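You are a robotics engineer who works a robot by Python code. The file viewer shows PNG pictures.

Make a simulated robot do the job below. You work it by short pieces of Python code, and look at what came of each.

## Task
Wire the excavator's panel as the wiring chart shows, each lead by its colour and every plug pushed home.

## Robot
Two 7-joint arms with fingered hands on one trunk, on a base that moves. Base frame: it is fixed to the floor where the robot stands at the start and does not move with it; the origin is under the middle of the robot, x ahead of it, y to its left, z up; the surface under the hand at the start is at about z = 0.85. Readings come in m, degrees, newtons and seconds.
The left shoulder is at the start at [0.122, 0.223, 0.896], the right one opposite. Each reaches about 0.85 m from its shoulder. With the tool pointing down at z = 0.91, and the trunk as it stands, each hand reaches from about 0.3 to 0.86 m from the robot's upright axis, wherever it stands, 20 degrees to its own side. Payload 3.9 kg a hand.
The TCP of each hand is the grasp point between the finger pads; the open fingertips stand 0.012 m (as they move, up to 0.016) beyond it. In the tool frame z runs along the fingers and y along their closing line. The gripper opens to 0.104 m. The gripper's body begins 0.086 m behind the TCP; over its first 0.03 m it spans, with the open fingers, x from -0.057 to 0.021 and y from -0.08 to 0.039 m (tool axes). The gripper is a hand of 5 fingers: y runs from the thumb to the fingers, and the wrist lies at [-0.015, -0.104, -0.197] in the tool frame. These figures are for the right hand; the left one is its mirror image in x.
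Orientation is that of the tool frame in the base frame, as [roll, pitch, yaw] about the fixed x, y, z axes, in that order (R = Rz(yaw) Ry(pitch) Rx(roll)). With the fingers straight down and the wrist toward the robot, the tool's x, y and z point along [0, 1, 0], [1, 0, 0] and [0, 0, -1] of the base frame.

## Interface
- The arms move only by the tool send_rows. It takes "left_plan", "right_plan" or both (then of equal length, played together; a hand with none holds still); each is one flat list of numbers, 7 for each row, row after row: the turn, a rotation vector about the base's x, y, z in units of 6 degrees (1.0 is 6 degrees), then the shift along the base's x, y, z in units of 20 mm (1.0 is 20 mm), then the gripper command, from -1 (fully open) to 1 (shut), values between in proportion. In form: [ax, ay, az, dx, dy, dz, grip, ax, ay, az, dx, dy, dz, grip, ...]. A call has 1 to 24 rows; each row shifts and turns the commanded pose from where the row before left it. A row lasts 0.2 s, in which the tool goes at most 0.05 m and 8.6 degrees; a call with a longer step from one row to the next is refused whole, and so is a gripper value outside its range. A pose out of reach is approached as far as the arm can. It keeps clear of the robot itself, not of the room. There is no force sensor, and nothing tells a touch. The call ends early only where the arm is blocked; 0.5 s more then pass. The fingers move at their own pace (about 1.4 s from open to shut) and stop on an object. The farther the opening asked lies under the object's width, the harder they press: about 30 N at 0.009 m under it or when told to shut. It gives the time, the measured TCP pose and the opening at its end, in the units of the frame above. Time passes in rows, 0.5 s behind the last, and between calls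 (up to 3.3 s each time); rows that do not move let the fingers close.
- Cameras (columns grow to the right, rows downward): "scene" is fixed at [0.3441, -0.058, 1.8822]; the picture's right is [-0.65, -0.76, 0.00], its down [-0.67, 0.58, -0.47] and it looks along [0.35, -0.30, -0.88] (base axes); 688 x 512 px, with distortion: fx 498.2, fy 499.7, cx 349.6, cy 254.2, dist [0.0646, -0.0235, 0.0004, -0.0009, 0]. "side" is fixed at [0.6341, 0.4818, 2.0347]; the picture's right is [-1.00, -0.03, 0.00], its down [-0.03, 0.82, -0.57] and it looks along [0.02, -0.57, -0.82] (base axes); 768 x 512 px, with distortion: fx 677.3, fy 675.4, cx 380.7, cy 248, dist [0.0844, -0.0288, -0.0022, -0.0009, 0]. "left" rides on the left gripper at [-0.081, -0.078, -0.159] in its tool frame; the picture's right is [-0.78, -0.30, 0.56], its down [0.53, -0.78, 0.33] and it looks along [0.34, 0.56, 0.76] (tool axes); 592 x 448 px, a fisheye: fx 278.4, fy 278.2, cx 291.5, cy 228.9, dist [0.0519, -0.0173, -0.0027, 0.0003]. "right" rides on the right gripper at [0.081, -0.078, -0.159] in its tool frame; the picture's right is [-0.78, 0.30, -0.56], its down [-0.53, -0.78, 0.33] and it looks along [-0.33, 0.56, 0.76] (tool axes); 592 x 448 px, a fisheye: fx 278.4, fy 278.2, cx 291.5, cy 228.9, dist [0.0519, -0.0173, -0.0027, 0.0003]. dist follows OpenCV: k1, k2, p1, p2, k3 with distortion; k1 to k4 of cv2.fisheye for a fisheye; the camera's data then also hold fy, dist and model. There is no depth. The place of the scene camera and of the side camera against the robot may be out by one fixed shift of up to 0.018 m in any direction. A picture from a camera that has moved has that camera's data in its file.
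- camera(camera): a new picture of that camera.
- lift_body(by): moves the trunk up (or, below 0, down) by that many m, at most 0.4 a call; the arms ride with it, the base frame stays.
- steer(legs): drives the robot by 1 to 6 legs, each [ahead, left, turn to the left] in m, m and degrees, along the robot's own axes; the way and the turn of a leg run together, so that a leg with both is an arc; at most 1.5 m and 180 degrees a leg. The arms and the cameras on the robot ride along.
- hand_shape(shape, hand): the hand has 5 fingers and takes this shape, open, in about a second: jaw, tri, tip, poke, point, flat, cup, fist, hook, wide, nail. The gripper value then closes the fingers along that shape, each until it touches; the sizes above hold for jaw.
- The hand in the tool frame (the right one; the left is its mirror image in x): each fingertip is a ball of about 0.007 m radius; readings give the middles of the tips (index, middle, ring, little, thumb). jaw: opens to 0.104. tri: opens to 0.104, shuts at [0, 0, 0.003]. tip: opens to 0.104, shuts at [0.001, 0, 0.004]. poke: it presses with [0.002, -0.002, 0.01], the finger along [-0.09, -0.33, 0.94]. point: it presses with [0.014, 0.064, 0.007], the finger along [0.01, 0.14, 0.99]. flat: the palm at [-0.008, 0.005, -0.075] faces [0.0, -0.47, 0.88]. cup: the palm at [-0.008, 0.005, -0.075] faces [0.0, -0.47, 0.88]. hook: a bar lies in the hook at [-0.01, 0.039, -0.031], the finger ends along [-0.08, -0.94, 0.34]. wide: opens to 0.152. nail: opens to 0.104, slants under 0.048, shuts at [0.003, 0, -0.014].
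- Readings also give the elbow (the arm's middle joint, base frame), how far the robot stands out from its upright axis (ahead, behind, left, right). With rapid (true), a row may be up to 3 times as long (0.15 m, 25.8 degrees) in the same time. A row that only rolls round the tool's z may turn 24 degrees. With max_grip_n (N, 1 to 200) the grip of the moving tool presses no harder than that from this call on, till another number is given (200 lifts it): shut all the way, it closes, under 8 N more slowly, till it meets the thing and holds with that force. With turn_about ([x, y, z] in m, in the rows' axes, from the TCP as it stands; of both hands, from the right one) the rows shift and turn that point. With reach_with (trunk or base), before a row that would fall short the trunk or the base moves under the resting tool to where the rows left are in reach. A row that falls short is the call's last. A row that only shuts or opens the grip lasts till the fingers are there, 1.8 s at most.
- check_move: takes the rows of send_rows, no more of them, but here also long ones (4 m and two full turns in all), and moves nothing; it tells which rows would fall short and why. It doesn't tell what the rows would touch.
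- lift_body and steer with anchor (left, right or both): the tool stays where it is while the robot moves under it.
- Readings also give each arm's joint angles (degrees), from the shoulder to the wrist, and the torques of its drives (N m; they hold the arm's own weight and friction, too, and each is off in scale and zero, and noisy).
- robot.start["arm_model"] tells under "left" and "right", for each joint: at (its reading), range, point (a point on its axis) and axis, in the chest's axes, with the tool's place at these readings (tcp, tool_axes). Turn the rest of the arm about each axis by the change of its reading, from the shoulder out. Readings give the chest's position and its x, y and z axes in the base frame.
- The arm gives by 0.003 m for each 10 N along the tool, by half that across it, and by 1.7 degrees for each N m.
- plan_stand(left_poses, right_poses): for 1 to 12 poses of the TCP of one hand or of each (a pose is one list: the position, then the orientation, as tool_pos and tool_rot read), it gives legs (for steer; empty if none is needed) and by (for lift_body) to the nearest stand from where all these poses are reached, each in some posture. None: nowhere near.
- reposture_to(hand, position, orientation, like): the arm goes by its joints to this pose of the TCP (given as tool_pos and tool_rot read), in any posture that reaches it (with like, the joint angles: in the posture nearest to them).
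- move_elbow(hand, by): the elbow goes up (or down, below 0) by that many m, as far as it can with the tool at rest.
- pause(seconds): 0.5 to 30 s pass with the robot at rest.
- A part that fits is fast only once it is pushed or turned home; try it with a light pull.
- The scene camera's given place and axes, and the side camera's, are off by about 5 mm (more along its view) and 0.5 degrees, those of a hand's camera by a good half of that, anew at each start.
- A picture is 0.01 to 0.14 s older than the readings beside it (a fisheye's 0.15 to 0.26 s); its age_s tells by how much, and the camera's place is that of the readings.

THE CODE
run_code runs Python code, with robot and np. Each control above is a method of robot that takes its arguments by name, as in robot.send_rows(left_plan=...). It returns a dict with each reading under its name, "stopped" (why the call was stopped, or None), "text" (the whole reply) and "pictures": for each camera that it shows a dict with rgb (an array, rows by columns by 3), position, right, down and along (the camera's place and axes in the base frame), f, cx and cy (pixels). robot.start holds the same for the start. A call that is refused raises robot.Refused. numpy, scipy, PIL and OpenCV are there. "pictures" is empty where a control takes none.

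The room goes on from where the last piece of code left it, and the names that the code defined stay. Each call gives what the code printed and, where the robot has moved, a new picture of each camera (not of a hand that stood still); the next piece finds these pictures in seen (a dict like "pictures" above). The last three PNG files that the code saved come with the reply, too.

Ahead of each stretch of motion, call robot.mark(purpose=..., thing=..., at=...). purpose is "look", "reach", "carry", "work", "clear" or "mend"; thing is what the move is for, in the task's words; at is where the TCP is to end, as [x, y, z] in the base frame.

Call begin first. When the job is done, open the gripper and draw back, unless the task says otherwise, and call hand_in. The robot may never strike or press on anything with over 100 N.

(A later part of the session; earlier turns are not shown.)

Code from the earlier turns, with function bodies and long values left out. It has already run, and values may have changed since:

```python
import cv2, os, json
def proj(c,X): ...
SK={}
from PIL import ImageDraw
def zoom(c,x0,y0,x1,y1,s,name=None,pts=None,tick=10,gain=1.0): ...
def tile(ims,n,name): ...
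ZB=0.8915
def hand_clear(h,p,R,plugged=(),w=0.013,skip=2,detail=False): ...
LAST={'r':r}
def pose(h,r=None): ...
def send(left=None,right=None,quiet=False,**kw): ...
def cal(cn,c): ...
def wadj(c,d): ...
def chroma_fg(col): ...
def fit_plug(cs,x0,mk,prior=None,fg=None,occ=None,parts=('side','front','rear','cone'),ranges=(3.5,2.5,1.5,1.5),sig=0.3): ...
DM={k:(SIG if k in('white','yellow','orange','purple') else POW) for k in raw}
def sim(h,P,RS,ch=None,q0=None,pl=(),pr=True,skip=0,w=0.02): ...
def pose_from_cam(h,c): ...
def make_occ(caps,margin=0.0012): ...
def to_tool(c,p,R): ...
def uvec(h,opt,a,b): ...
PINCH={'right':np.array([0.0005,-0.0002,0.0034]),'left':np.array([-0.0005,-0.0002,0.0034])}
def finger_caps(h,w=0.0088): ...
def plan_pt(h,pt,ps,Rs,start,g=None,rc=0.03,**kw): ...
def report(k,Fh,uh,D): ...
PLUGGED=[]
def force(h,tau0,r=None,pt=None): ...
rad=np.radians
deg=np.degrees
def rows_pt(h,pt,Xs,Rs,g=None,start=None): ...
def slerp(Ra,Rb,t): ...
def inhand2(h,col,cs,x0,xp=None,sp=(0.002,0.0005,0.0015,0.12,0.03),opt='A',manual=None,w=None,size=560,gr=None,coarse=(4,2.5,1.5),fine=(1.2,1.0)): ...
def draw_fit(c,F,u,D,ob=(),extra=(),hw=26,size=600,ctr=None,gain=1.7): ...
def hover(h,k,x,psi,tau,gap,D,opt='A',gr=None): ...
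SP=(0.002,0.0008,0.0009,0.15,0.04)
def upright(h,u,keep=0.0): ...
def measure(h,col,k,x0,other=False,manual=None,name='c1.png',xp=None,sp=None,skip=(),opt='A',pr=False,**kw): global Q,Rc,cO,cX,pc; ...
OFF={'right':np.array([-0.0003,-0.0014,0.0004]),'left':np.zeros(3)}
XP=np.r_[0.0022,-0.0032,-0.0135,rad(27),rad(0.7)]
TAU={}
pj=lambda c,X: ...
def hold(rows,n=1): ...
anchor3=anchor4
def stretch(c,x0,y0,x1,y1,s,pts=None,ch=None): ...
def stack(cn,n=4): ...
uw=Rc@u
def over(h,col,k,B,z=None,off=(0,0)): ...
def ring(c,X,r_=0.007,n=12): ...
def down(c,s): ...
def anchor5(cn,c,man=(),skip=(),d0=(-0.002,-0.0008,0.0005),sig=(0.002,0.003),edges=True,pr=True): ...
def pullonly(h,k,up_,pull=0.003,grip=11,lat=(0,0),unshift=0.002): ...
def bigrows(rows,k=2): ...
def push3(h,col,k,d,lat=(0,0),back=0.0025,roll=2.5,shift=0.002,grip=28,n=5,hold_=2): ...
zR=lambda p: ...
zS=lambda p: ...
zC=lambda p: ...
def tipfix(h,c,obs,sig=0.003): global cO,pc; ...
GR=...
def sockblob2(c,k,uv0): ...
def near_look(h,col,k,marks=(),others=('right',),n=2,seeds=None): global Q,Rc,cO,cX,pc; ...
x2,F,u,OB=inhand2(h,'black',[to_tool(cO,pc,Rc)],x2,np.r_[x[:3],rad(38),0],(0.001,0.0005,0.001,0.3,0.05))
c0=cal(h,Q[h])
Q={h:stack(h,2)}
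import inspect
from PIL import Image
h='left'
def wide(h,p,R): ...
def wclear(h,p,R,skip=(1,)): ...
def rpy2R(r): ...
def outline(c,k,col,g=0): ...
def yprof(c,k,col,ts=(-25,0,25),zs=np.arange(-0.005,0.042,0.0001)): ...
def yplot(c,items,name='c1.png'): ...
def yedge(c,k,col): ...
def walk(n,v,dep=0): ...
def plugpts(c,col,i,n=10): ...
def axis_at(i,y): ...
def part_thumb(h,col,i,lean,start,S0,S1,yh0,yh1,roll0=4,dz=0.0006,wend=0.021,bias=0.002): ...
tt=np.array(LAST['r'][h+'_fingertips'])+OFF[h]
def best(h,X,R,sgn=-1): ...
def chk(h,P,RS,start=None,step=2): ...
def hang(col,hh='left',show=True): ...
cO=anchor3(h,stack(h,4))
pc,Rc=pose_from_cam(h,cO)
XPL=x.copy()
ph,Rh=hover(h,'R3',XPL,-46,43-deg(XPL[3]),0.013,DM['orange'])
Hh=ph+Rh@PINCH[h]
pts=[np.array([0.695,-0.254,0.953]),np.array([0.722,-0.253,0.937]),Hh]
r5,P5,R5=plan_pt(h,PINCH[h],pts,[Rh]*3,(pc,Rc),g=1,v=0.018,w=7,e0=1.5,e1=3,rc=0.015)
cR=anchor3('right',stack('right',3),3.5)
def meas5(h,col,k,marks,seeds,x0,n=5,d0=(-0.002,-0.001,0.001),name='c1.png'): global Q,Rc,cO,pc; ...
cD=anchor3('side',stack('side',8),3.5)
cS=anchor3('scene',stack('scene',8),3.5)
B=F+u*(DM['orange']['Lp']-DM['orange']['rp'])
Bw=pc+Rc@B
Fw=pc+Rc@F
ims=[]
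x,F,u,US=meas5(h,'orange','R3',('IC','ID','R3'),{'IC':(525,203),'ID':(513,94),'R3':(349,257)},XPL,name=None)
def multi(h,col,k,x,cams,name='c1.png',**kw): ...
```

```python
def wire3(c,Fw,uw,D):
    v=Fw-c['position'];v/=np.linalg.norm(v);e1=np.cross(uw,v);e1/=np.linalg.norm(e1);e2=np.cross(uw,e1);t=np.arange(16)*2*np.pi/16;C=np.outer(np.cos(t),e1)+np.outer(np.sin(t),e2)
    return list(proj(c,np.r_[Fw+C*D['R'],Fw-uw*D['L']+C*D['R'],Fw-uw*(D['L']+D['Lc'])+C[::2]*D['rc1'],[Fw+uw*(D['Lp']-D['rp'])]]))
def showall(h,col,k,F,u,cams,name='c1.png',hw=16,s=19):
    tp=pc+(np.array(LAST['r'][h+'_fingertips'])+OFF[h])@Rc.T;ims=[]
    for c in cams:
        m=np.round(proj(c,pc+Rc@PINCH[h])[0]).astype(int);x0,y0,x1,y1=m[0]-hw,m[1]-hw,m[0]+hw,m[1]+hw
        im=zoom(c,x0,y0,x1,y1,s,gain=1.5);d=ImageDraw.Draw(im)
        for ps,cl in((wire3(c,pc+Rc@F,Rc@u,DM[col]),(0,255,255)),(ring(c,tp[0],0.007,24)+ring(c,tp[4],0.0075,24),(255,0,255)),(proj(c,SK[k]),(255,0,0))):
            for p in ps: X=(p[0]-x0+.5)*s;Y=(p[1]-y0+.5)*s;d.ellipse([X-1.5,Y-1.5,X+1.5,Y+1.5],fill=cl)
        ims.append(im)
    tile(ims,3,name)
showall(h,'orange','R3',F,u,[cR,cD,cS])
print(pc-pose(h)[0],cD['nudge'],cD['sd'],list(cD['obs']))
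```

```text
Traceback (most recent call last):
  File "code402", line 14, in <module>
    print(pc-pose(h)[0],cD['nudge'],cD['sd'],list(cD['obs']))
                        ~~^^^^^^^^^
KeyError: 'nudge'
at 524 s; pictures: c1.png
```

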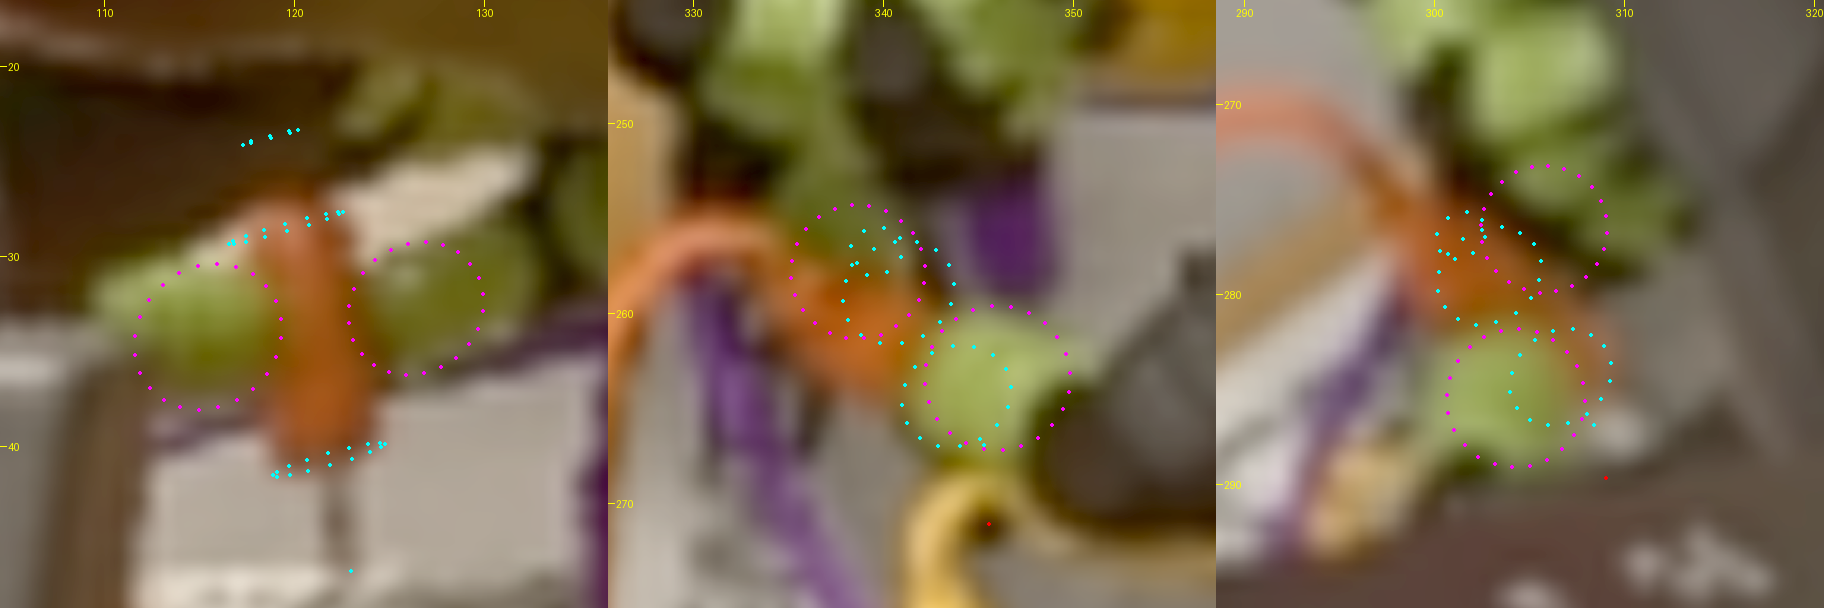

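```python
D=DM['orange'];cT=to_tool(cO,pc,Rc);mk=lambda x:(x[:3]+uvec(h,'A',x[3],x[4])*GR,uvec(h,'A',x[3],x[4]),D)
# slide both ends along the hand camera's rays
def slide(F,u,dF,dR):
    cp=cT['position'];Rr=F-u*D['L'];F_=F+(F-cp)/np.linalg.norm(F-cp)*dF;R_=Rr+(Rr-cp)/np.linalg.norm(Rr-cp)*dR;u_=(F_-R_)/np.linalg.norm(F_-R_);return F_,u_
def toX(F_,u_): b=np.arcsin(u_[1]);a=np.arctan2(u_[2],-u_[0]);return np.r_[F_-u_*GR,a,b]
ims=[]
for n_,(dF,dR) in enumerate(((0,0.003),(0,0.005),(0.002,0.005))):
    F_,u_=slide(F,u,dF,dR);print(np.round(toX(F_,u_)[:3]*1000,1),np.round(deg(toX(F_,u_)[3:]),1));report('R3',F_,u_,D);showall(h,'orange','R3',F_,u_,[cR,cD,cS],name='d%d.png'%n_,hw=12,s=18)
tile([Image.open('d%d.png'%n_) for n_ in range(3)],1,'c1.png')
zoom(cO,258,250,342,300,16,'c2.png',gain=1.8)
import os
for n_ in range(3): os.remove('d%d.png'%n_)
```

```text
[ -0.4  -2.4 -12.2] [23.8 -0.8]
tip-socket mm [-1.95 -0.55 14.45] axis [-0.289 -0.182 -0.94 ]
[ -0.   -1.9 -11.1] [19.8 -2.6]
tip-socket mm [-2.89 -0.87 14.85] axis [-0.356 -0.205 -0.912]
[  0.3  -1.5 -10.5] [23.8 -0.8]
tip-socket mm [-0.16  0.06 13.78] axis [-0.288 -0.182 -0.94 ]
at 524 s; pictures: c1.png, c2.png
```

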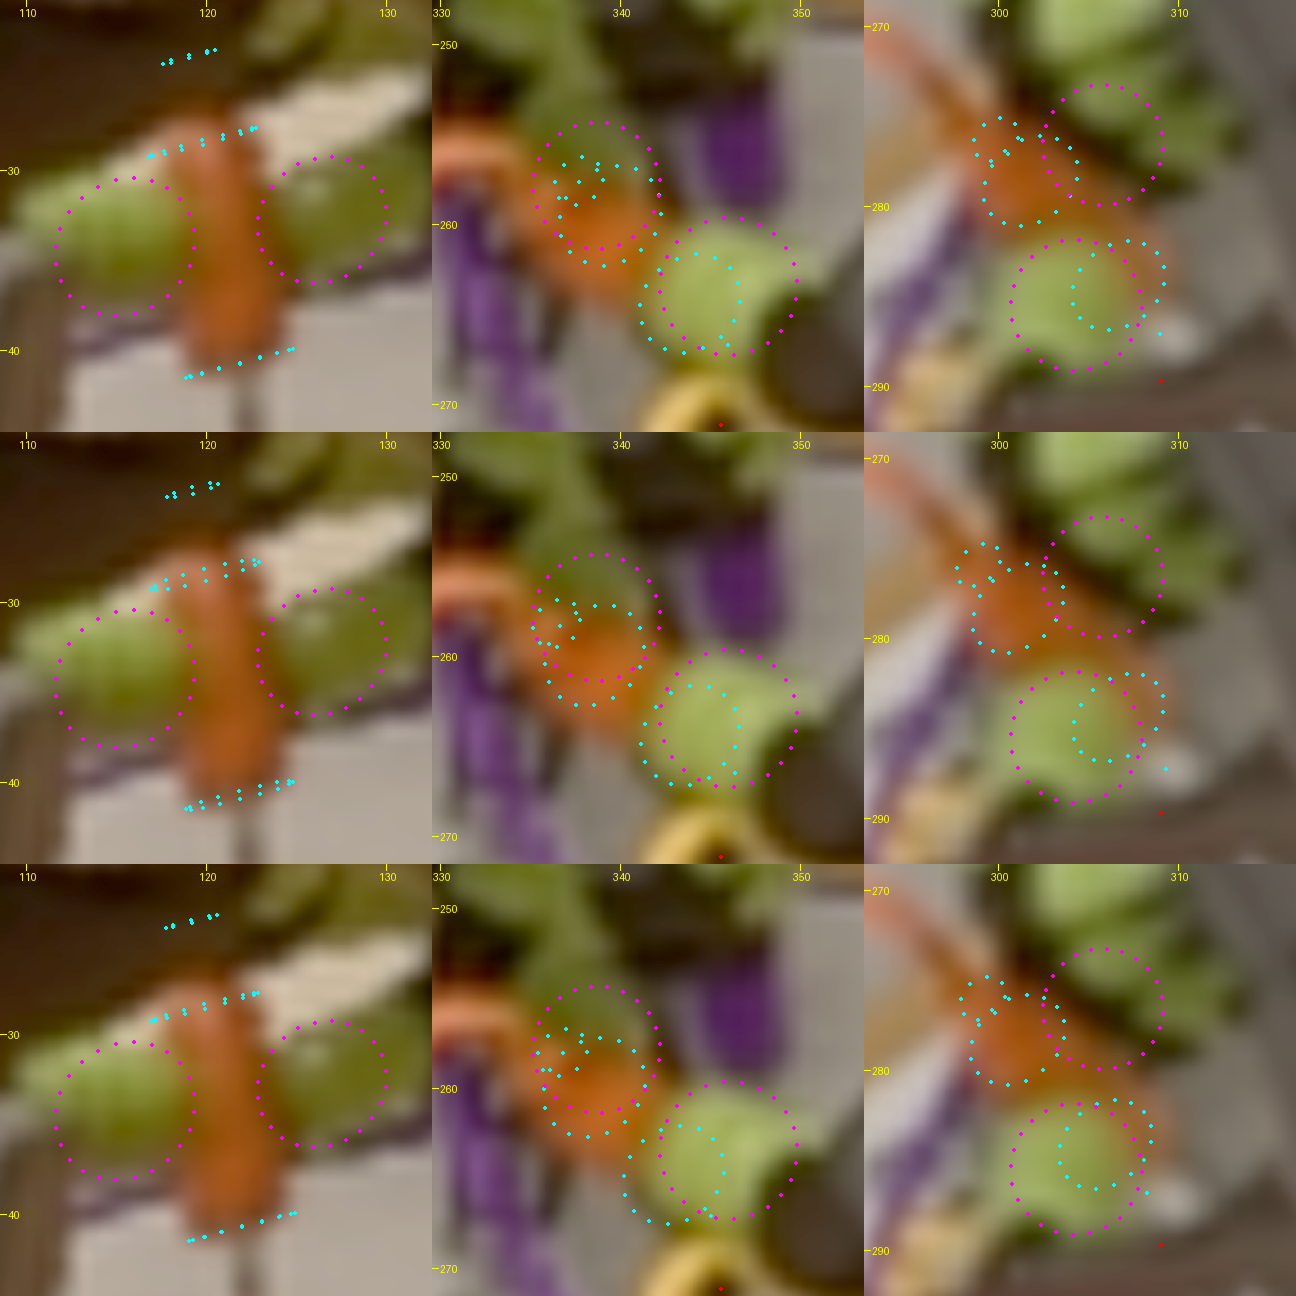

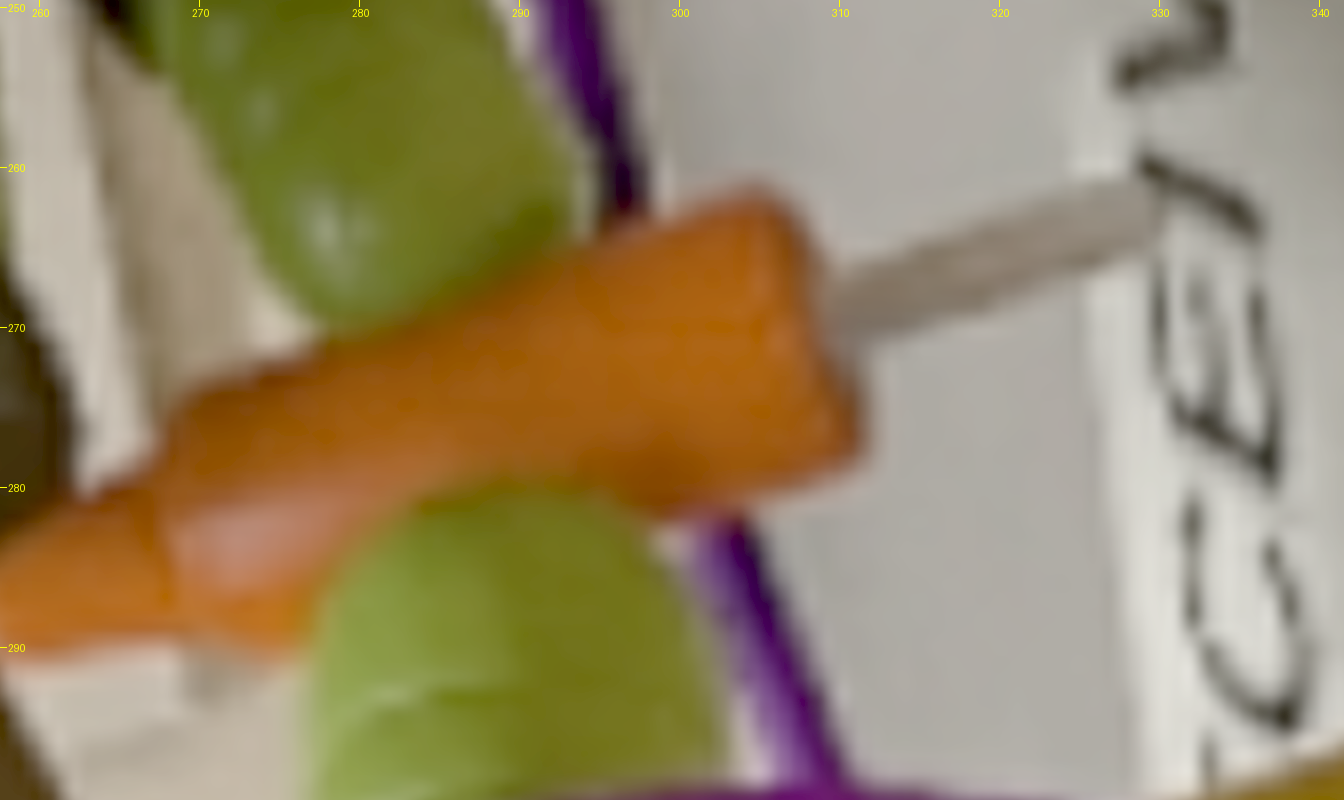

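```python
Fb,ub=slide(F,u,0.0002,0.0048);xb=toX(Fb,ub);print(np.round(xb[:3]*1000,1),deg(xb[3:]));report('R3',Fb,ub,D);Bb=Fb+ub*(D['Lp']-D['rp']);F0,u0=F.copy(),u.copy()
over(h,'orange','R3',Bb,z=D['rp']+0.0008)
x,F,u,US=meas5(h,'orange','R3',('IC','ID','R1'),{'IC':(510,205),'ID':(500,95),'R1':(342,340)},x,name=None) if 0 else (x,F,u,US)
cO=wadj(cal(h,stack(h,4)),cO['nudge']);print([np.round(proj(cO,SK[k])[0],1) for k in('IC','ID','R1','R3')])
zoom(cO,258,235,362,305,14,'c1.png',gain=1.8,pts=[pj(cO,SK['R3'])])
```

```text
[ -0.   -1.9 -11.2] [20.5692 -2.2503]
tip-socket mm [-2.53 -0.75 14.69] axis [-0.343 -0.2   -0.918]
opening 0.0047
[array([506.1, 206.6]), array([492.4,  85.4]), array([340.1, 345.4]), array([330.4, 260.3])]
at 525 s; pictures: scene, left, side, c1.png
```

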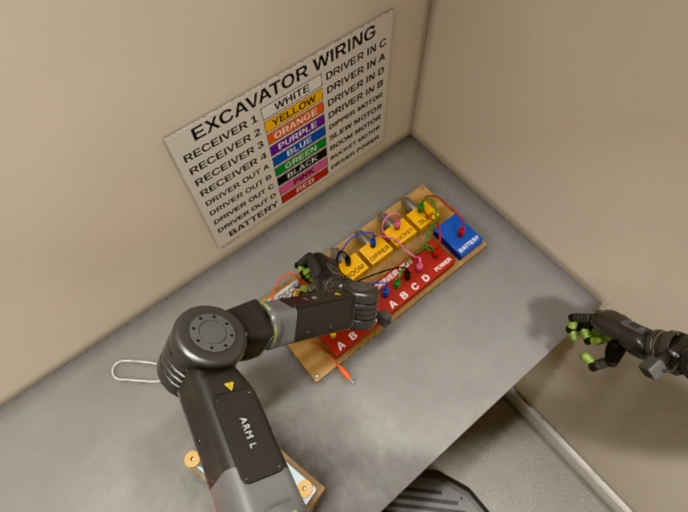

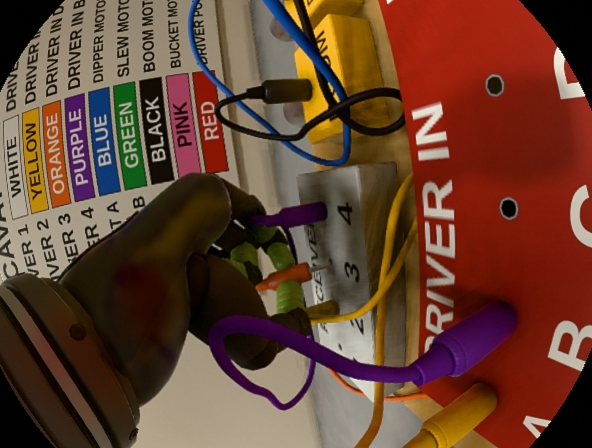

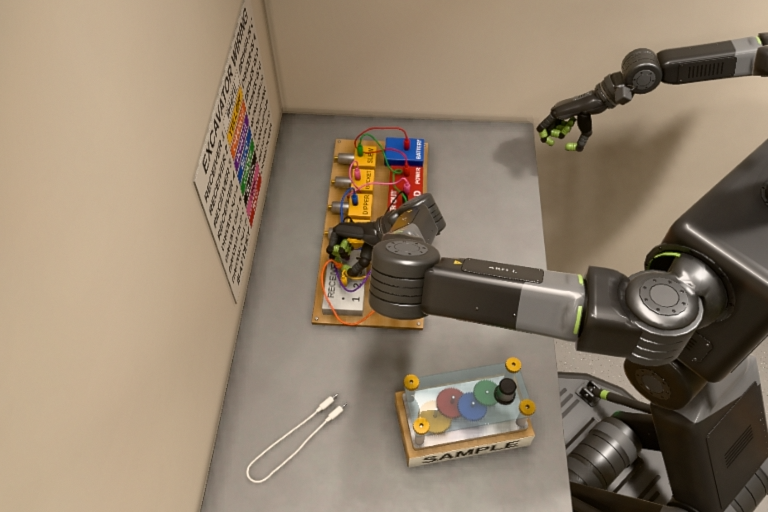

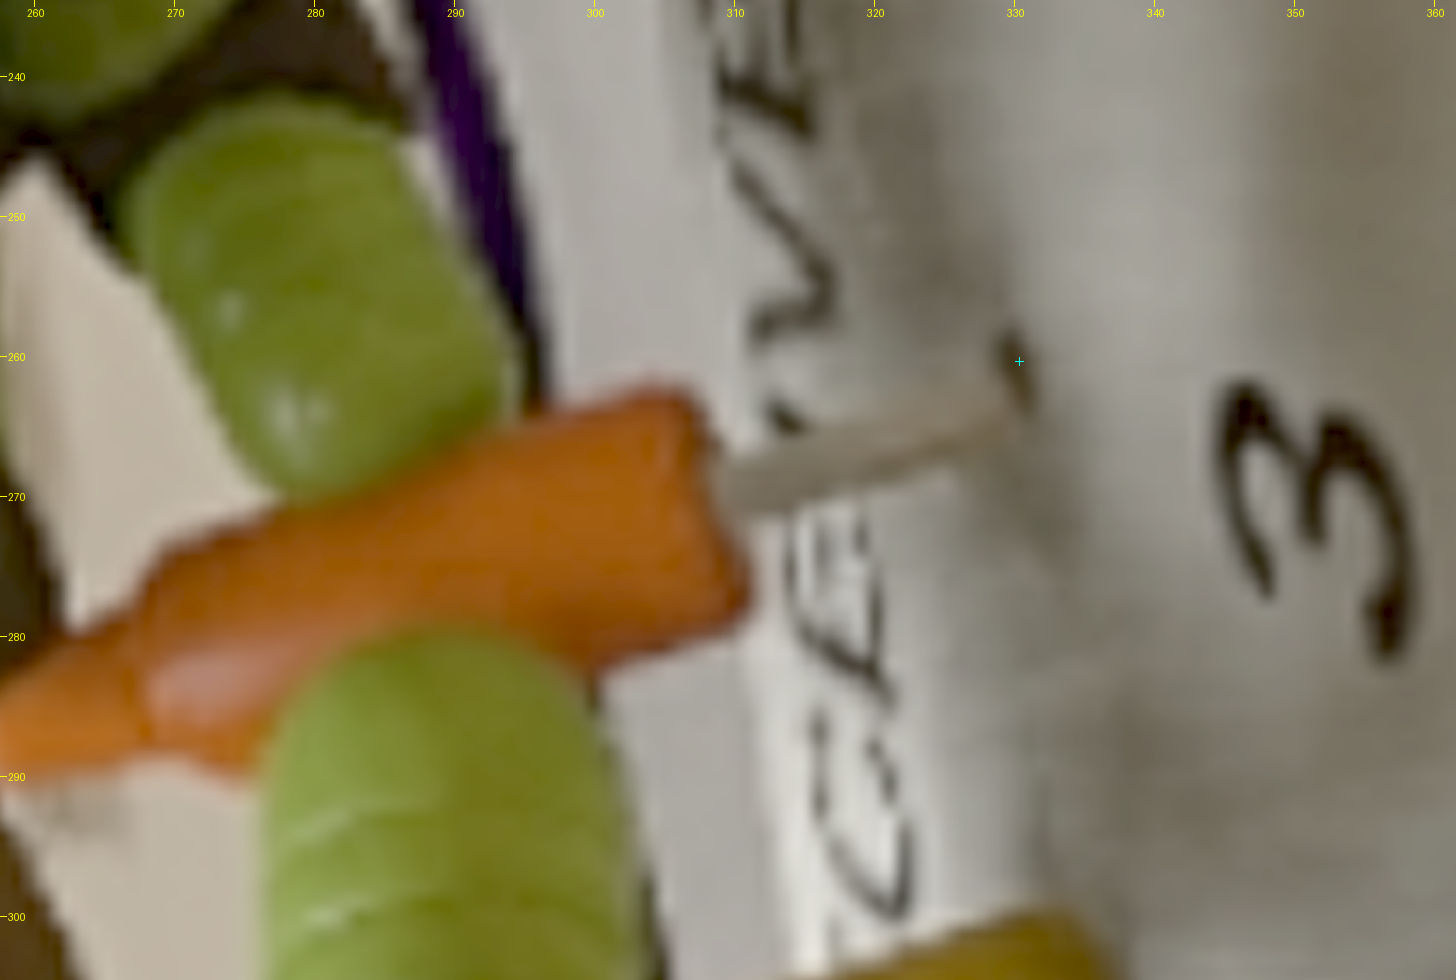

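```python
Q={h:stack(h,6)};c0=wadj(cal(h,Q[h]),cO['nudge']);man=[(SK[m],sockblob2(c0,m,s),0.5) for m,s in(('IC',(508,208)),('ID',(494,86)))]
cO=anchor5(h,Q[h],man,skip=('IC','ID','R3'),d0=(-0.0027,-0.0019,0.001));pc,Rc=pose_from_cam(h,cO);cT=to_tool(cO,pc,Rc);print(proj(cO,SK['R3']))
cR=anchor3('right',stack('right',8),3.5);cD=anchor3('side',stack('side',8),3.5);cS=anchor3('scene',stack('scene',8),3.5)
x,F,u,OB=inhand2(h,'orange',[cT],xb,xb,(0.002,0.0005,0.0006,0.15,0.02),'A');report('R3',F,u,D)
showall(h,'orange','R3',F,u,[cR,cD,cS],hw=14,s=21)
draw_fit(cT,F,u,D,OB[0],[Rc.T@(SK['R3']-pc)],hw=36,ctr=F-u*0.004,gain=2.0,size=800).save('c2.png')
```

```text
Traceback (most recent call last):
  File "code405", line 1, in <module>
    Q={h:stack(h,6)};c0=wadj(cal(h,Q[h]),cO['nudge']);man=[(SK[m],sockblob2(c0,m,s),0.5) for m,s in(('IC',(508,208)),('ID',(494,86)))]
                                         ~~^^^^^^^^^
KeyError: 'nudge'
at 525 s; pictures: none, as the robot has not moved
```

```python
ND=np.array([-0.0027,-0.0019,0.001,0,0,0])
Q={h:stack(h,6)};c0=wadj(cal(h,Q[h]),ND);man=[(SK[m],sockblob2(c0,m,s),0.5) for m,s in(('IC',(508,208)),('ID',(494,86)))]
cO=anchor5(h,Q[h],man,skip=('IC','ID','R3'),d0=ND[:3]);pc,Rc=pose_from_cam(h,cO);cT=to_tool(cO,pc,Rc);print(proj(cO,SK['R3']))
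cR=anchor3('right',stack('right',8),3.5);cD=anchor3('side',stack('side',8),3.5);cS=anchor3('scene',stack('scene',8),3.5)
x,F,u,OB=inhand2(h,'orange',[cT],xb,xb,(0.002,0.0005,0.0006,0.15,0.02),'A');report('R3',F,u,D)
showall(h,'orange','R3',F,u,[cR,cD,cS],hw=14,s=21)
draw_fit(cT,F,u,D,OB[0],[Rc.T@(SK['R3']-pc)],hw=36,ctr=F-u*0.004,gain=2.0,size=800).save('c2.png')
```

```text
64 edges ['sR1', 'lR3', 'lR4', 'tIC', 'tID'] nudge [-1.7 -2.2  0.3  0.6 -0.3  1.6] sd [0.1 0.1 0.2 1.  1.5 1.1] manual res [[-0.5, 0.3], [-0.0, 0.1]]
[[329.9312 260.9372]]
(with 267 edges) pinch [ -0.35  -1.8  -11.21] a,b [22.1 -3.3] tip [-28.1   -3.51   0.06] [35] rms 0.56
tip-socket mm [-1.43  0.9   0.21] axis [-0.338 -0.171 -0.926]
at 525 s; pictures: c1.png, c2.png
```

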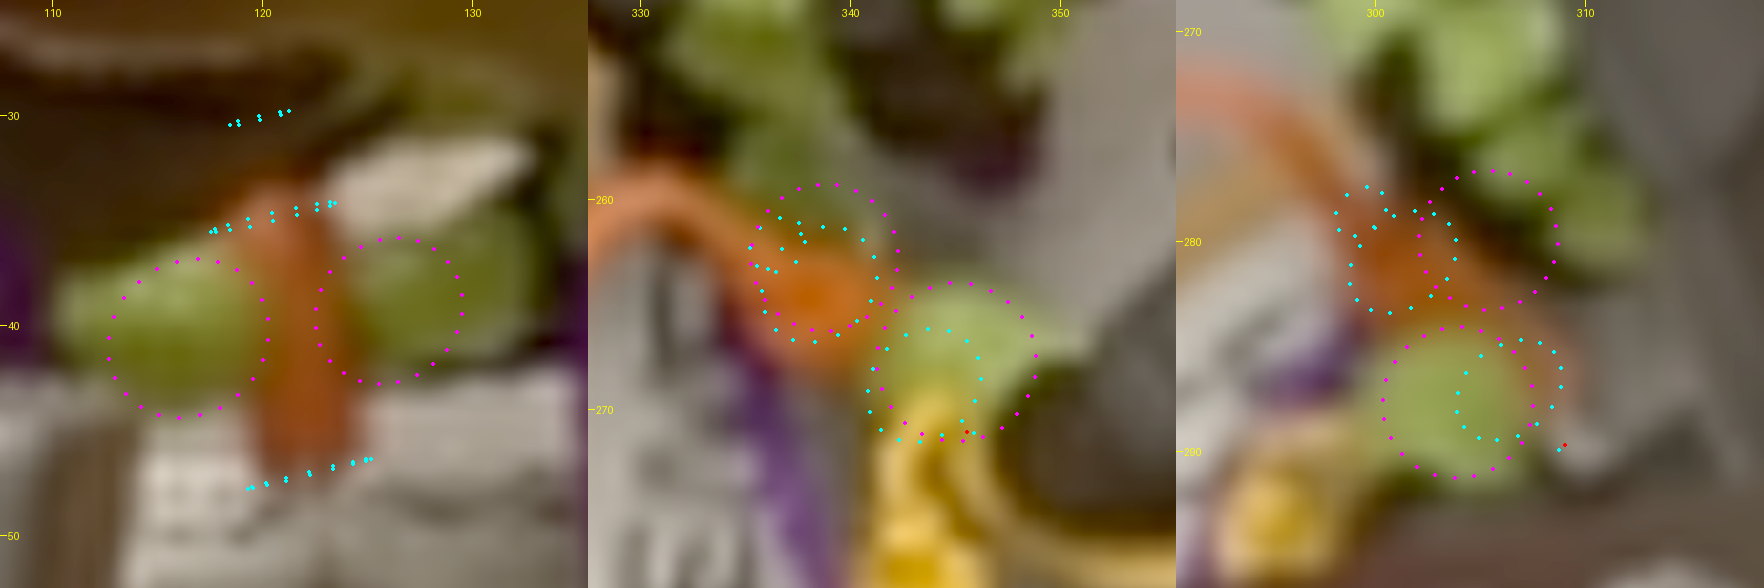

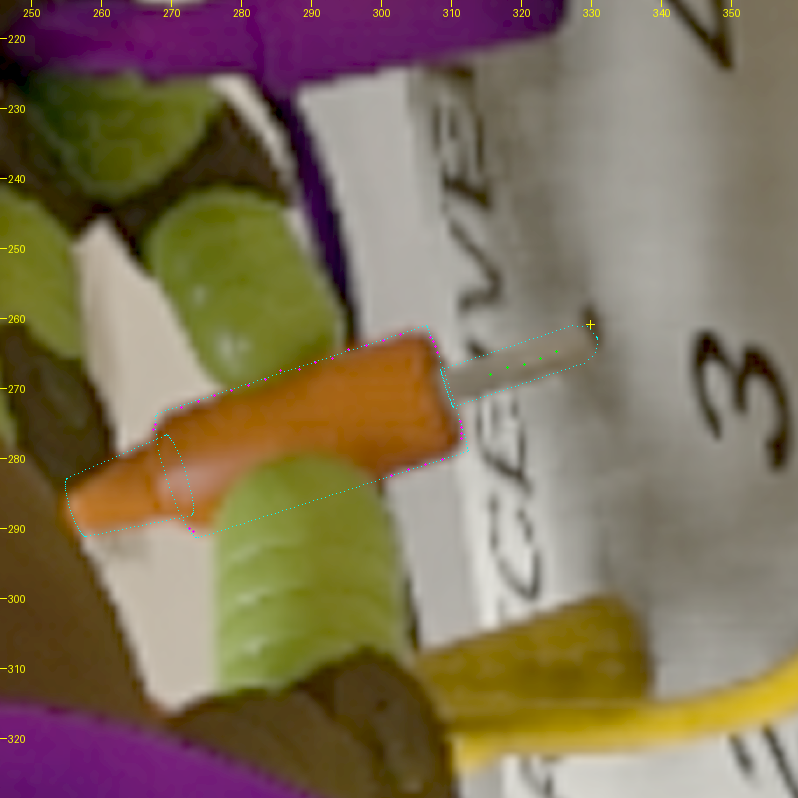

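```python
Fb,ub=slide(F,u,-0.0002,0.0008);xb=toX(Fb,ub);print(np.round(xb[:3]*1000,1),deg(xb[3:]));report('R3',Fb,ub,D);Bb=Fb+ub*(D['Lp']-D['rp'])
S=SK['R3'];w=Rc@ub
rows,P,RS=rows_pt(h,Bb,[S+[0,0,D['rp']+0.0006],S+[0,0,0.0006],S+[0,0,-0.0018]],[Rc]*3,start=(pc,Rc))
TAU[h]=np.array(LAST['r'][h+'_joint torques'])
robot.mark(purpose='work',thing='orange plug into RECEIVER 3',at=list(map(float,P[-1])))
r=send(left=hold(rows),quiet=True);print(force(h,TAU[h])[0],r['left_opening'])
def relook(h,col,k,x0,marks,skip=None,sp=(0.002,0.0005,0.0006,0.15,0.03),cams=True,n=5):
    global Q,cO,pc,Rc,cT,cR,cD,cS,ND
    D=DM[col];Q={h:stack(h,n)};c0=wadj(cal(h,Q[h]),ND);man=[]
    for m in marks:
        uv=proj(c0,SK[m])[0];x_,y_=np.round(uv).astype(int);a=cv2.GaussianBlur(c0['rgb'].astype(np.float32),(0,0),2.5)[y_-9:y_+10,x_-9:x_+10];ch=a/(a.sum(2,keepdims=True)+10);w=np.linalg.norm(ch-np.median(ch.reshape(-1,3),0),axis=2);j,i=np.unravel_index(w.argmax(),w.shape)
        man.append((SK[m],sockblob2(c0,m,(x_-9+i,y_-9+j)),0.5))
    cO=anchor5(h,Q[h],man,skip=tuple(marks)+(k,),d0=ND[:3]);ND=cO['nudge'].copy();pc,Rc=pose_from_cam(h,cO);cT=to_tool(cO,pc,Rc)
    x,F,u,OB=inhand2(h,col,[cT],x0,x0,sp,'A');report(k,F,u,D)
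    draw_fit(cT,F,u,D,OB[0],[Rc.T@(SK[k]-pc)],hw=36,ctr=F-u*0.002,gain=2.0,size=800).save('c2.png')
    if cams:
        cR=anchor3('right',stack('right',6),3.5,skip=(k,));cD=anchor3('side',stack('side',6),3.5);cS=anchor3('scene',stack('scene',6),3.5);showall(h,col,k,F,u,[cR,cD,cS],hw=17,s=17)
    return x,F,u
ND=cO['nudge'].copy()
x,F,u=relook(h,'orange','R3',xb,('IC','ID'))
```

```text
[ -0.2  -1.6 -10.8] [20.0724 -4.1778]
tip-socket mm [-2.08  0.67  0.5 ] axis [-0.371 -0.183 -0.91 ]
[0.1 0.8 1.3] 0.0047
67 edges ['sR1', 'lR2', 'lR3', 'lR4', 'tIC', 'tID'] nudge [-1.9 -3.   0.9  1.2 -2.1 -0.3] sd [0.1 0.1 0.2 0.9 1.6 0.8] manual res [[-0.5, 0.1], [-0.1, 0.0]]
pinch [  0.26  -1.45 -10.49] a,b [17.7 -5. ] tip [-28.21  -4.09  -1.41] [37] rms 0.63
tip-socket mm [ 0.16 -0.18 -2.  ] axis [-0.408 -0.198 -0.891]
(with 272 edges)
at 526 s; pictures: scene, left, side, c2.png, c1.png
```

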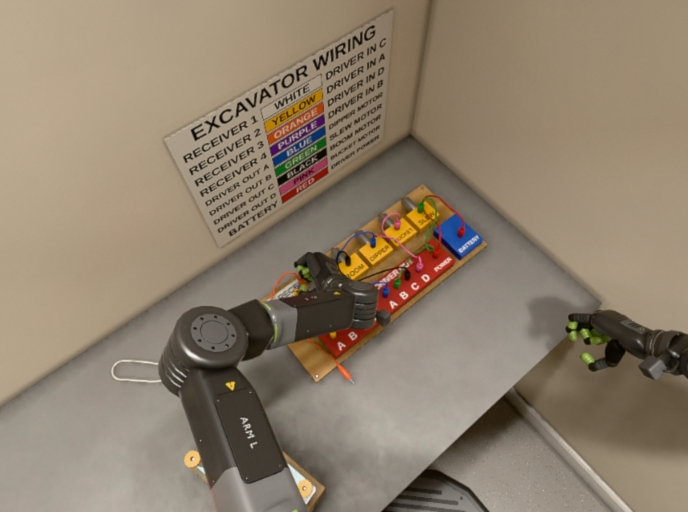

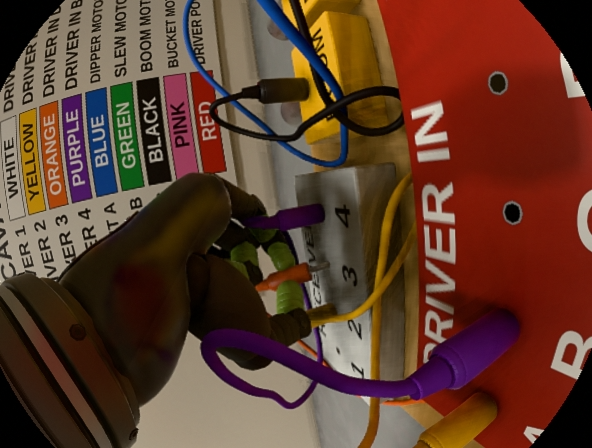

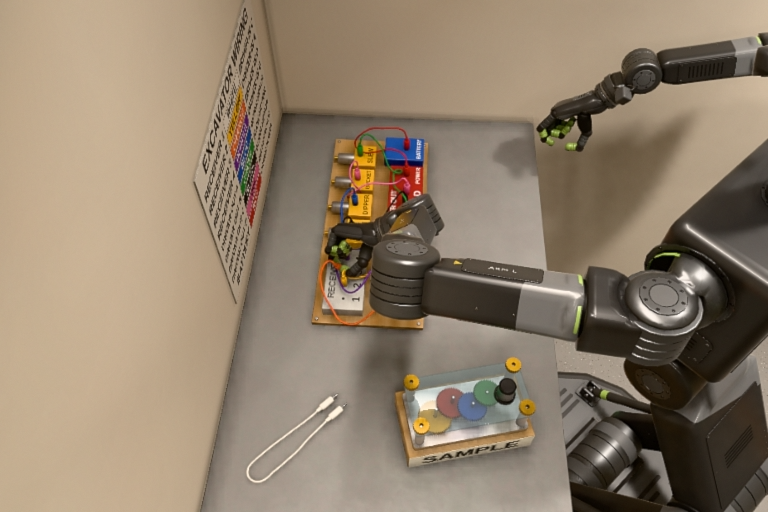

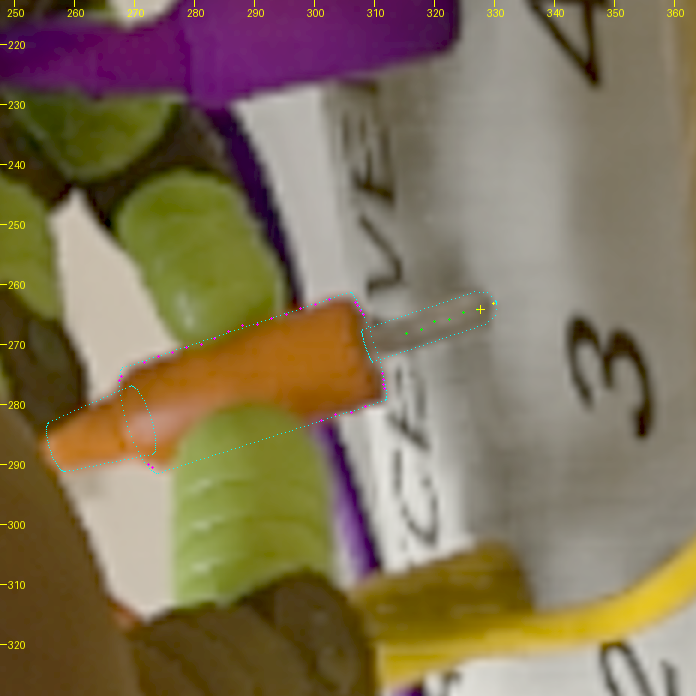

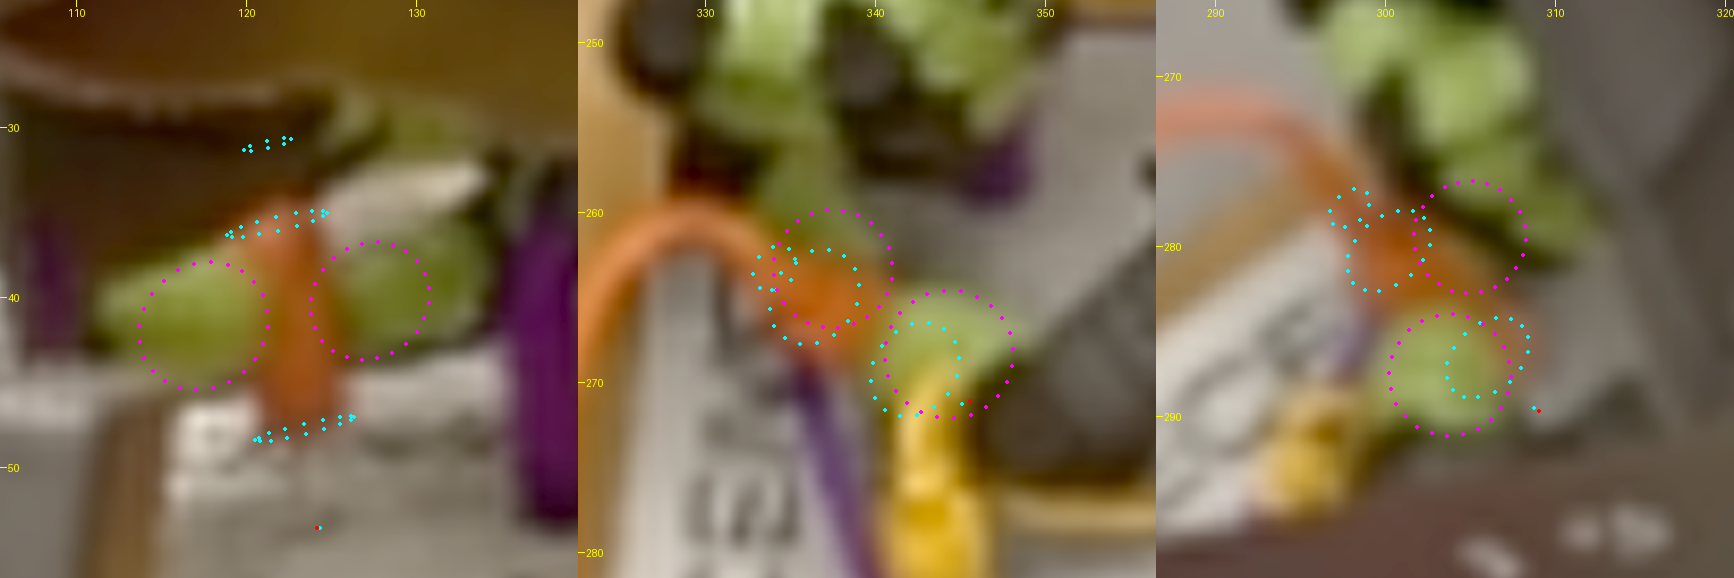

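```python
def standup(h,col,k,x,acmd=43,b=None,d1=0.006,ov=1.05,n=4,first=0.0008):
    D=DM[col];u=uvec(h,'A',x[3],x[4]);G=x[:3];Lb=GR+D['Lp']-D['rp'];w=Rc@u;S=SK[k];d0=ZB-(pc+Rc@(G+u*Lb))[2]+first;Rn=upright(h,uvec(h,'A',rad(acmd),x[4] if b is None else rad(b)));Xs=[];Rs=[]
    for f in np.arange(1,n+1)/n:
        l=w[:2]*(1-min(1,f*1.15)*ov);Xs.append(S+[0,0,-d0-(d1-d0)*f**1.5]-np.r_[l,-np.sqrt(1-l@l)]*Lb);Rs.append(slerp(Rc,Rn,min(1,f*1.15)))
    rows,P,RS=rows_pt(h,G,Xs,Rs,start=(pc,Rc));print(np.round(rows,2),[hand_clear(h,p,R,PLUGGED,0.008,0,True) for p,R in zip(P,RS)])
    return rows,P,RS
xm=(x+xb)/2;xm[:3]=x[:3]+(xb-x)[:3]*0.5
rows,P,RS=standup(h,'orange','R3',xm,b=-2.5,ov=1.0)
robot.mark(purpose='work',thing='orange plug into RECEIVER 3',at=list(map(float,P[-1])))
r=send(left=hold(rows),quiet=True);print(force(h,TAU[h])[0],r['left_opening'],r['left_fingertips'][0],r['left_fingertips'][4])
x0=xm.copy();x0[3]=rad(40);x0[4]=rad(-2)
x,F,u=relook(h,'orange','R3',x0,('IC','ID'),sp=(0.002,0.001,0.001,0.2,0.06))
```

```text
[[-0.19 -0.21  0.   -0.21 -0.1   0.01  1.  ]
 [-0.19 -0.21 -0.   -0.15 -0.08 -0.    1.  ]
 [-0.19 -0.21  0.   -0.15 -0.08 -0.04  1.  ]
 [-0.09 -0.1  -0.   -0.07 -0.04 -0.07  1.  ]] [{'blocks': (17.7, 0), 'plugs': (7.9, 6)}, {'blocks': (17.9, 0), 'plugs': (4.8, 2)}, {'blocks': (17.4, 0), 'plugs': (1.4, 2)}, {'blocks': (16.0, 1), 'plugs': (-0.6, 2)}]
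[4.4 0.8 2.1] 0.0038 [-0.0028, 0.0083, -0.0134] [0.0002, -0.0119, -0.0147]
68 edges ['sR1', 'lR3', 'lR4', 'tIC', 'tID', 'l0BOOM'] nudge [-0.8 -2.1 -0.  -0.7  3.6 -2.7] sd [0.1 0.1 0.2 0.7 1.5 0.9] manual res [[-0.6, 0.3], [-0.1, -0.1]]
pinch [  0.69  -1.44 -10.78] a,b [47.3 -0.4] tip [-19.63  -1.65  11.29] [26] rms 0.57
tip-socket mm [ 5.29  2.35 -6.74] axis [ 0.08   0.027 -0.996]
(with 265 edges)
at 527 s; pictures: scene, left, side, c2.png, c1.png
```

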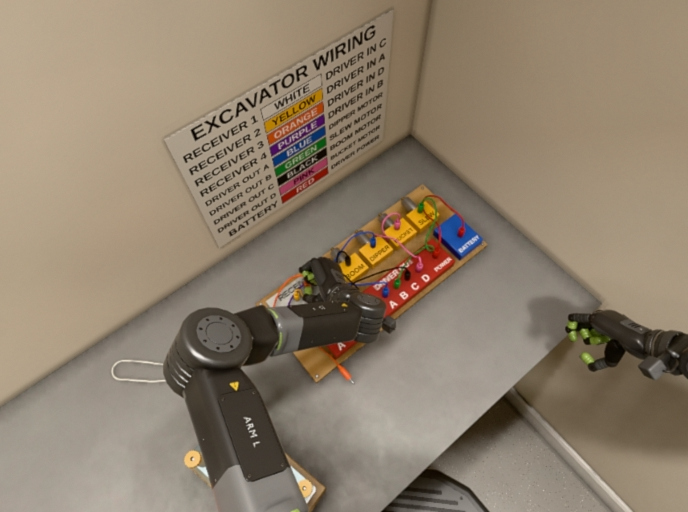

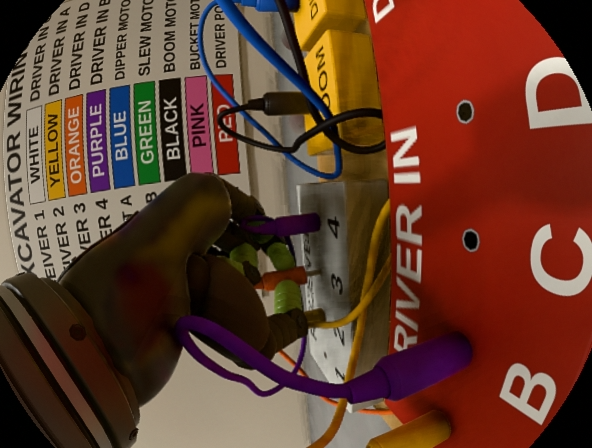

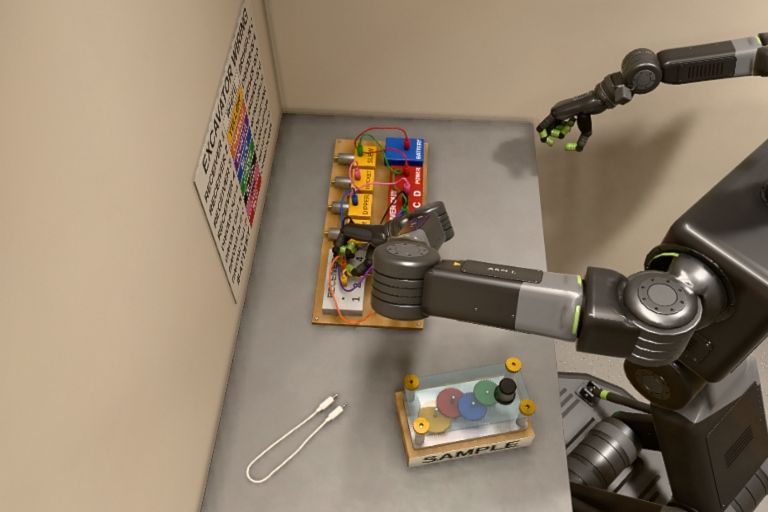

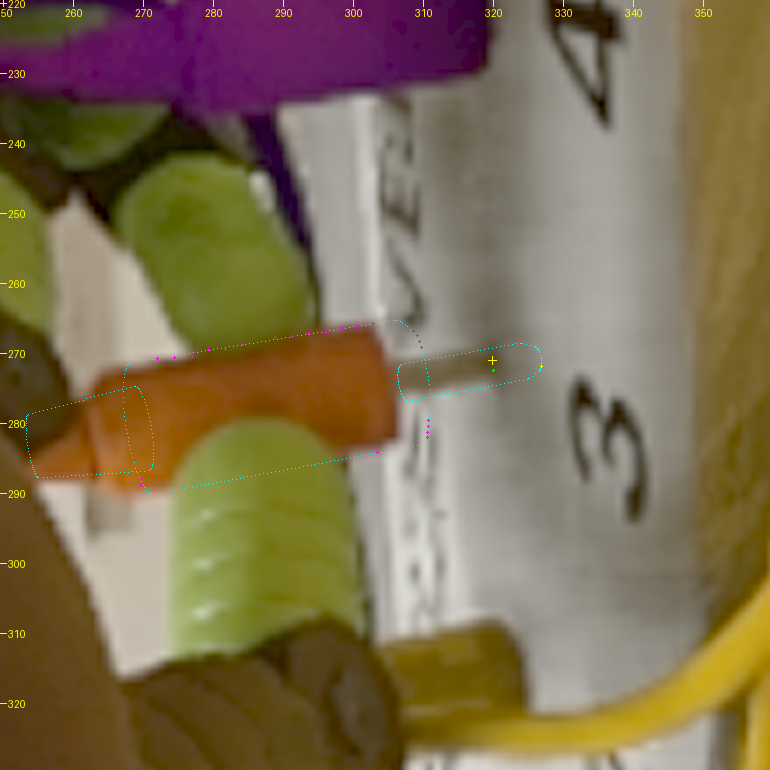

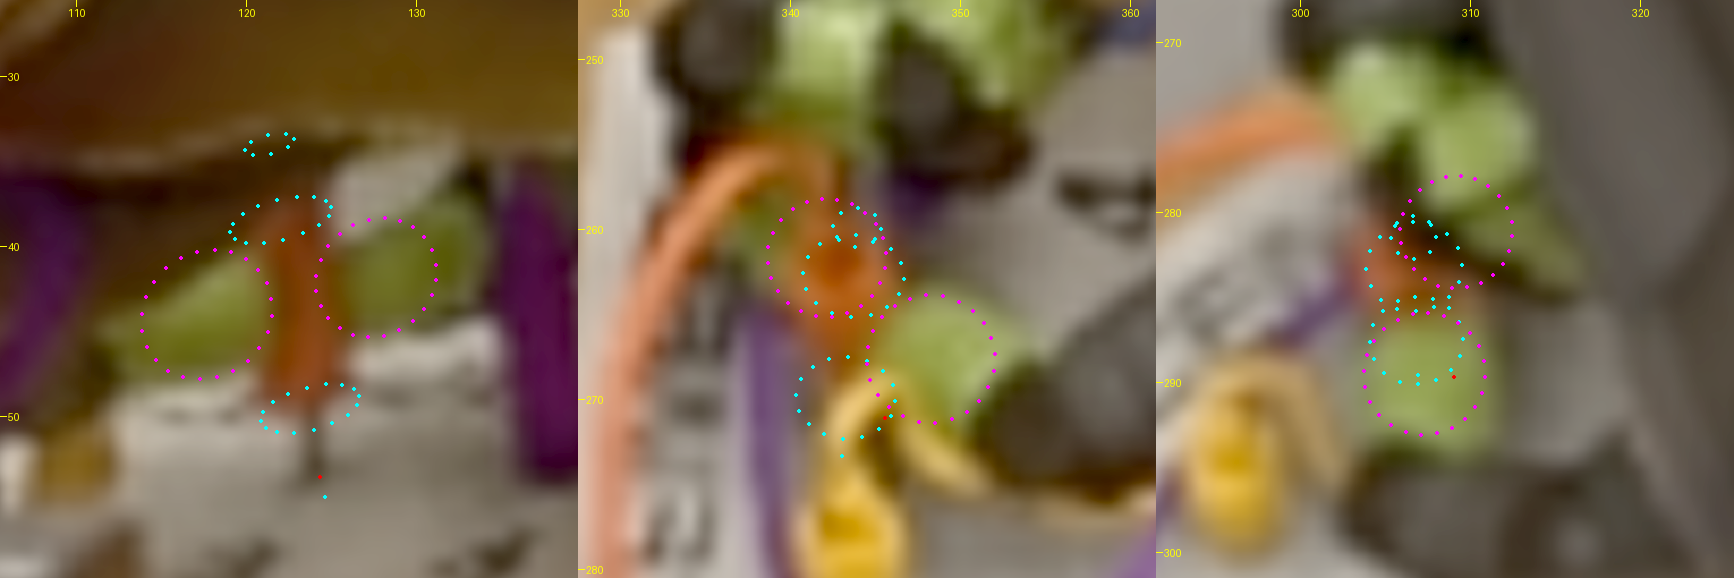

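```python
def fitsock(h,col,k,g0,t0=(0,0),cams=None,name='c2.png',held=True):
    D=DM[col];S=SK[k];cs=[cO]+list([cR,cD,cS] if cams is None else cams)
    def mk(x):
        u=np.array([-x[1],-x[2],-1.]);u/=np.linalg.norm(u);return S+[x[3],x[4],0]-u*x[0],u,D
    pri=lambda x:np.array([(x[0]-g0)/0.005,(x[1]-t0[0])/0.2,(x[2]-t0[1])/0.2,x[3]/0.0005,x[4]/0.0005])
    tt=np.array(LAST['r'][h+'_fingertips'])+OFF[h];caps=finger_caps(h,0.0105);caps[0]=(tt[0],)+caps[0][1:];caps[3]=(tt[4],)+caps[3][1:]
    occ=make_occ([(pc+Rc@a,pc+Rc@b,r_) for a,b,r_ in caps],0.001) if held else None
    x,OB,s=fit_plug(cs[:1],np.array([g0,t0[0],t0[1],0,0]),mk,prior=pri,fg=chroma_fg(col),occ=occ,ranges=(3,2,1.5))
    print('one view: gap %.1f lean'%(x[0]*1000),np.round(deg(x[1:3]),1),np.round(x[3:5]*1000,1))
    if len(cs)>1: x,OB,s=fit_plug(cs,x[:5],mk,prior=pri,fg=chroma_fg(col),occ=occ,ranges=(1.5,1.2,1.0))
    F,u,_=mk(x);Y=Rc[:,1]*[1,1,0];Y/=np.linalg.norm(Y);bk=np.array([Y[1],-Y[0],0]);mid=pc+Rc@(tt[0]+tt[4])/2;t=(mid-F)@u;e=mid-(F+u*t)
    print('gap %.1f lean'%(x[0]*1000),np.round(deg(x[1:3]),1),'fwd %.1f thumbward %.1f'%(-deg(x[1:3]@bk[:2]),-deg(x[1:3]@Y[:2])),np.round(x[3:5]*1000,1),[len(o) for o in OB],'| tips mid: along %.1f back %.1f thumb %.1f'%(-t*1000,e@bk*1000,-e@Y*1000),'| mid-socket',np.round((mid-S)*1000,1))
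    ims=[draw_fit(c,F,u,D,ob,[S],hw=34,ctr=F-u*0.008,gain=1.8,size=460).resize((460,460)) for c,ob in zip(cs,OB)];tile(ims,4,name);return x,F,u
xs,Fw,uw=fitsock(h,'orange','R3',0.0105,(0.05,0.03))
showall(h,'orange','R3',Rc.T@(Fw-pc),Rc.T@uw,[cR,cD,cS],hw=15,s=20)
tt=pc+(np.array(LAST['r'][h+'_fingertips'])+OFF[h])@Rc.T;print(tt[0]-SK['R3'],tt[4]-SK['R3'],hand_clear(h,pc,Rc,PLUGGED,0.007,0,True))
```

```text
one view: gap 11.2 lean [1.5 1.2] [0.  0.1]
gap 10.7 lean [5.5 2.8] fwd 5.9 thumbward -1.8 [0.4 0.2] [17, 15, 31, 19] | tips mid: along 12.8 back 3.1 thumb 1.0 | mid-socket [-0.3 -0.1 23.7]
Traceback (most recent call last):
  File "code409", line 14, in <module>
    xs,Fw,uw=fitsock(h,'orange','R3',0.0105,(0.05,0.03))
             ~~~~~~~^^^^^^^^^^^^^^^^^^^^^^^^^^^^^^^^^^^^
  File "code409", line 13, in fitsock
    ims=[draw_fit(c,F,u,D,ob,[S],hw=34,ctr=F-u*0.008,gain=1.8,size=460).resize((460,460)) for c,ob in zip(cs,OB)];tile(ims,4,name);return x,F,u
         ~~~~~~~~^^^^^^^^^^^^^^^^^^^^^^^^^^^^^^^^^^^^^^^^^^^^^^^^^^^^^^
  File "code103", line 22, in draw_fit
    for o in ob: X,Y=T(o[1]);d.ellipse([X-1,Y-1,X+1,Y+1],fill=KC[o[4]])
                                                                 ~^^^
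IndexError: tuple index out of range
at 527 s; pictures: none, as the robot has not moved
```

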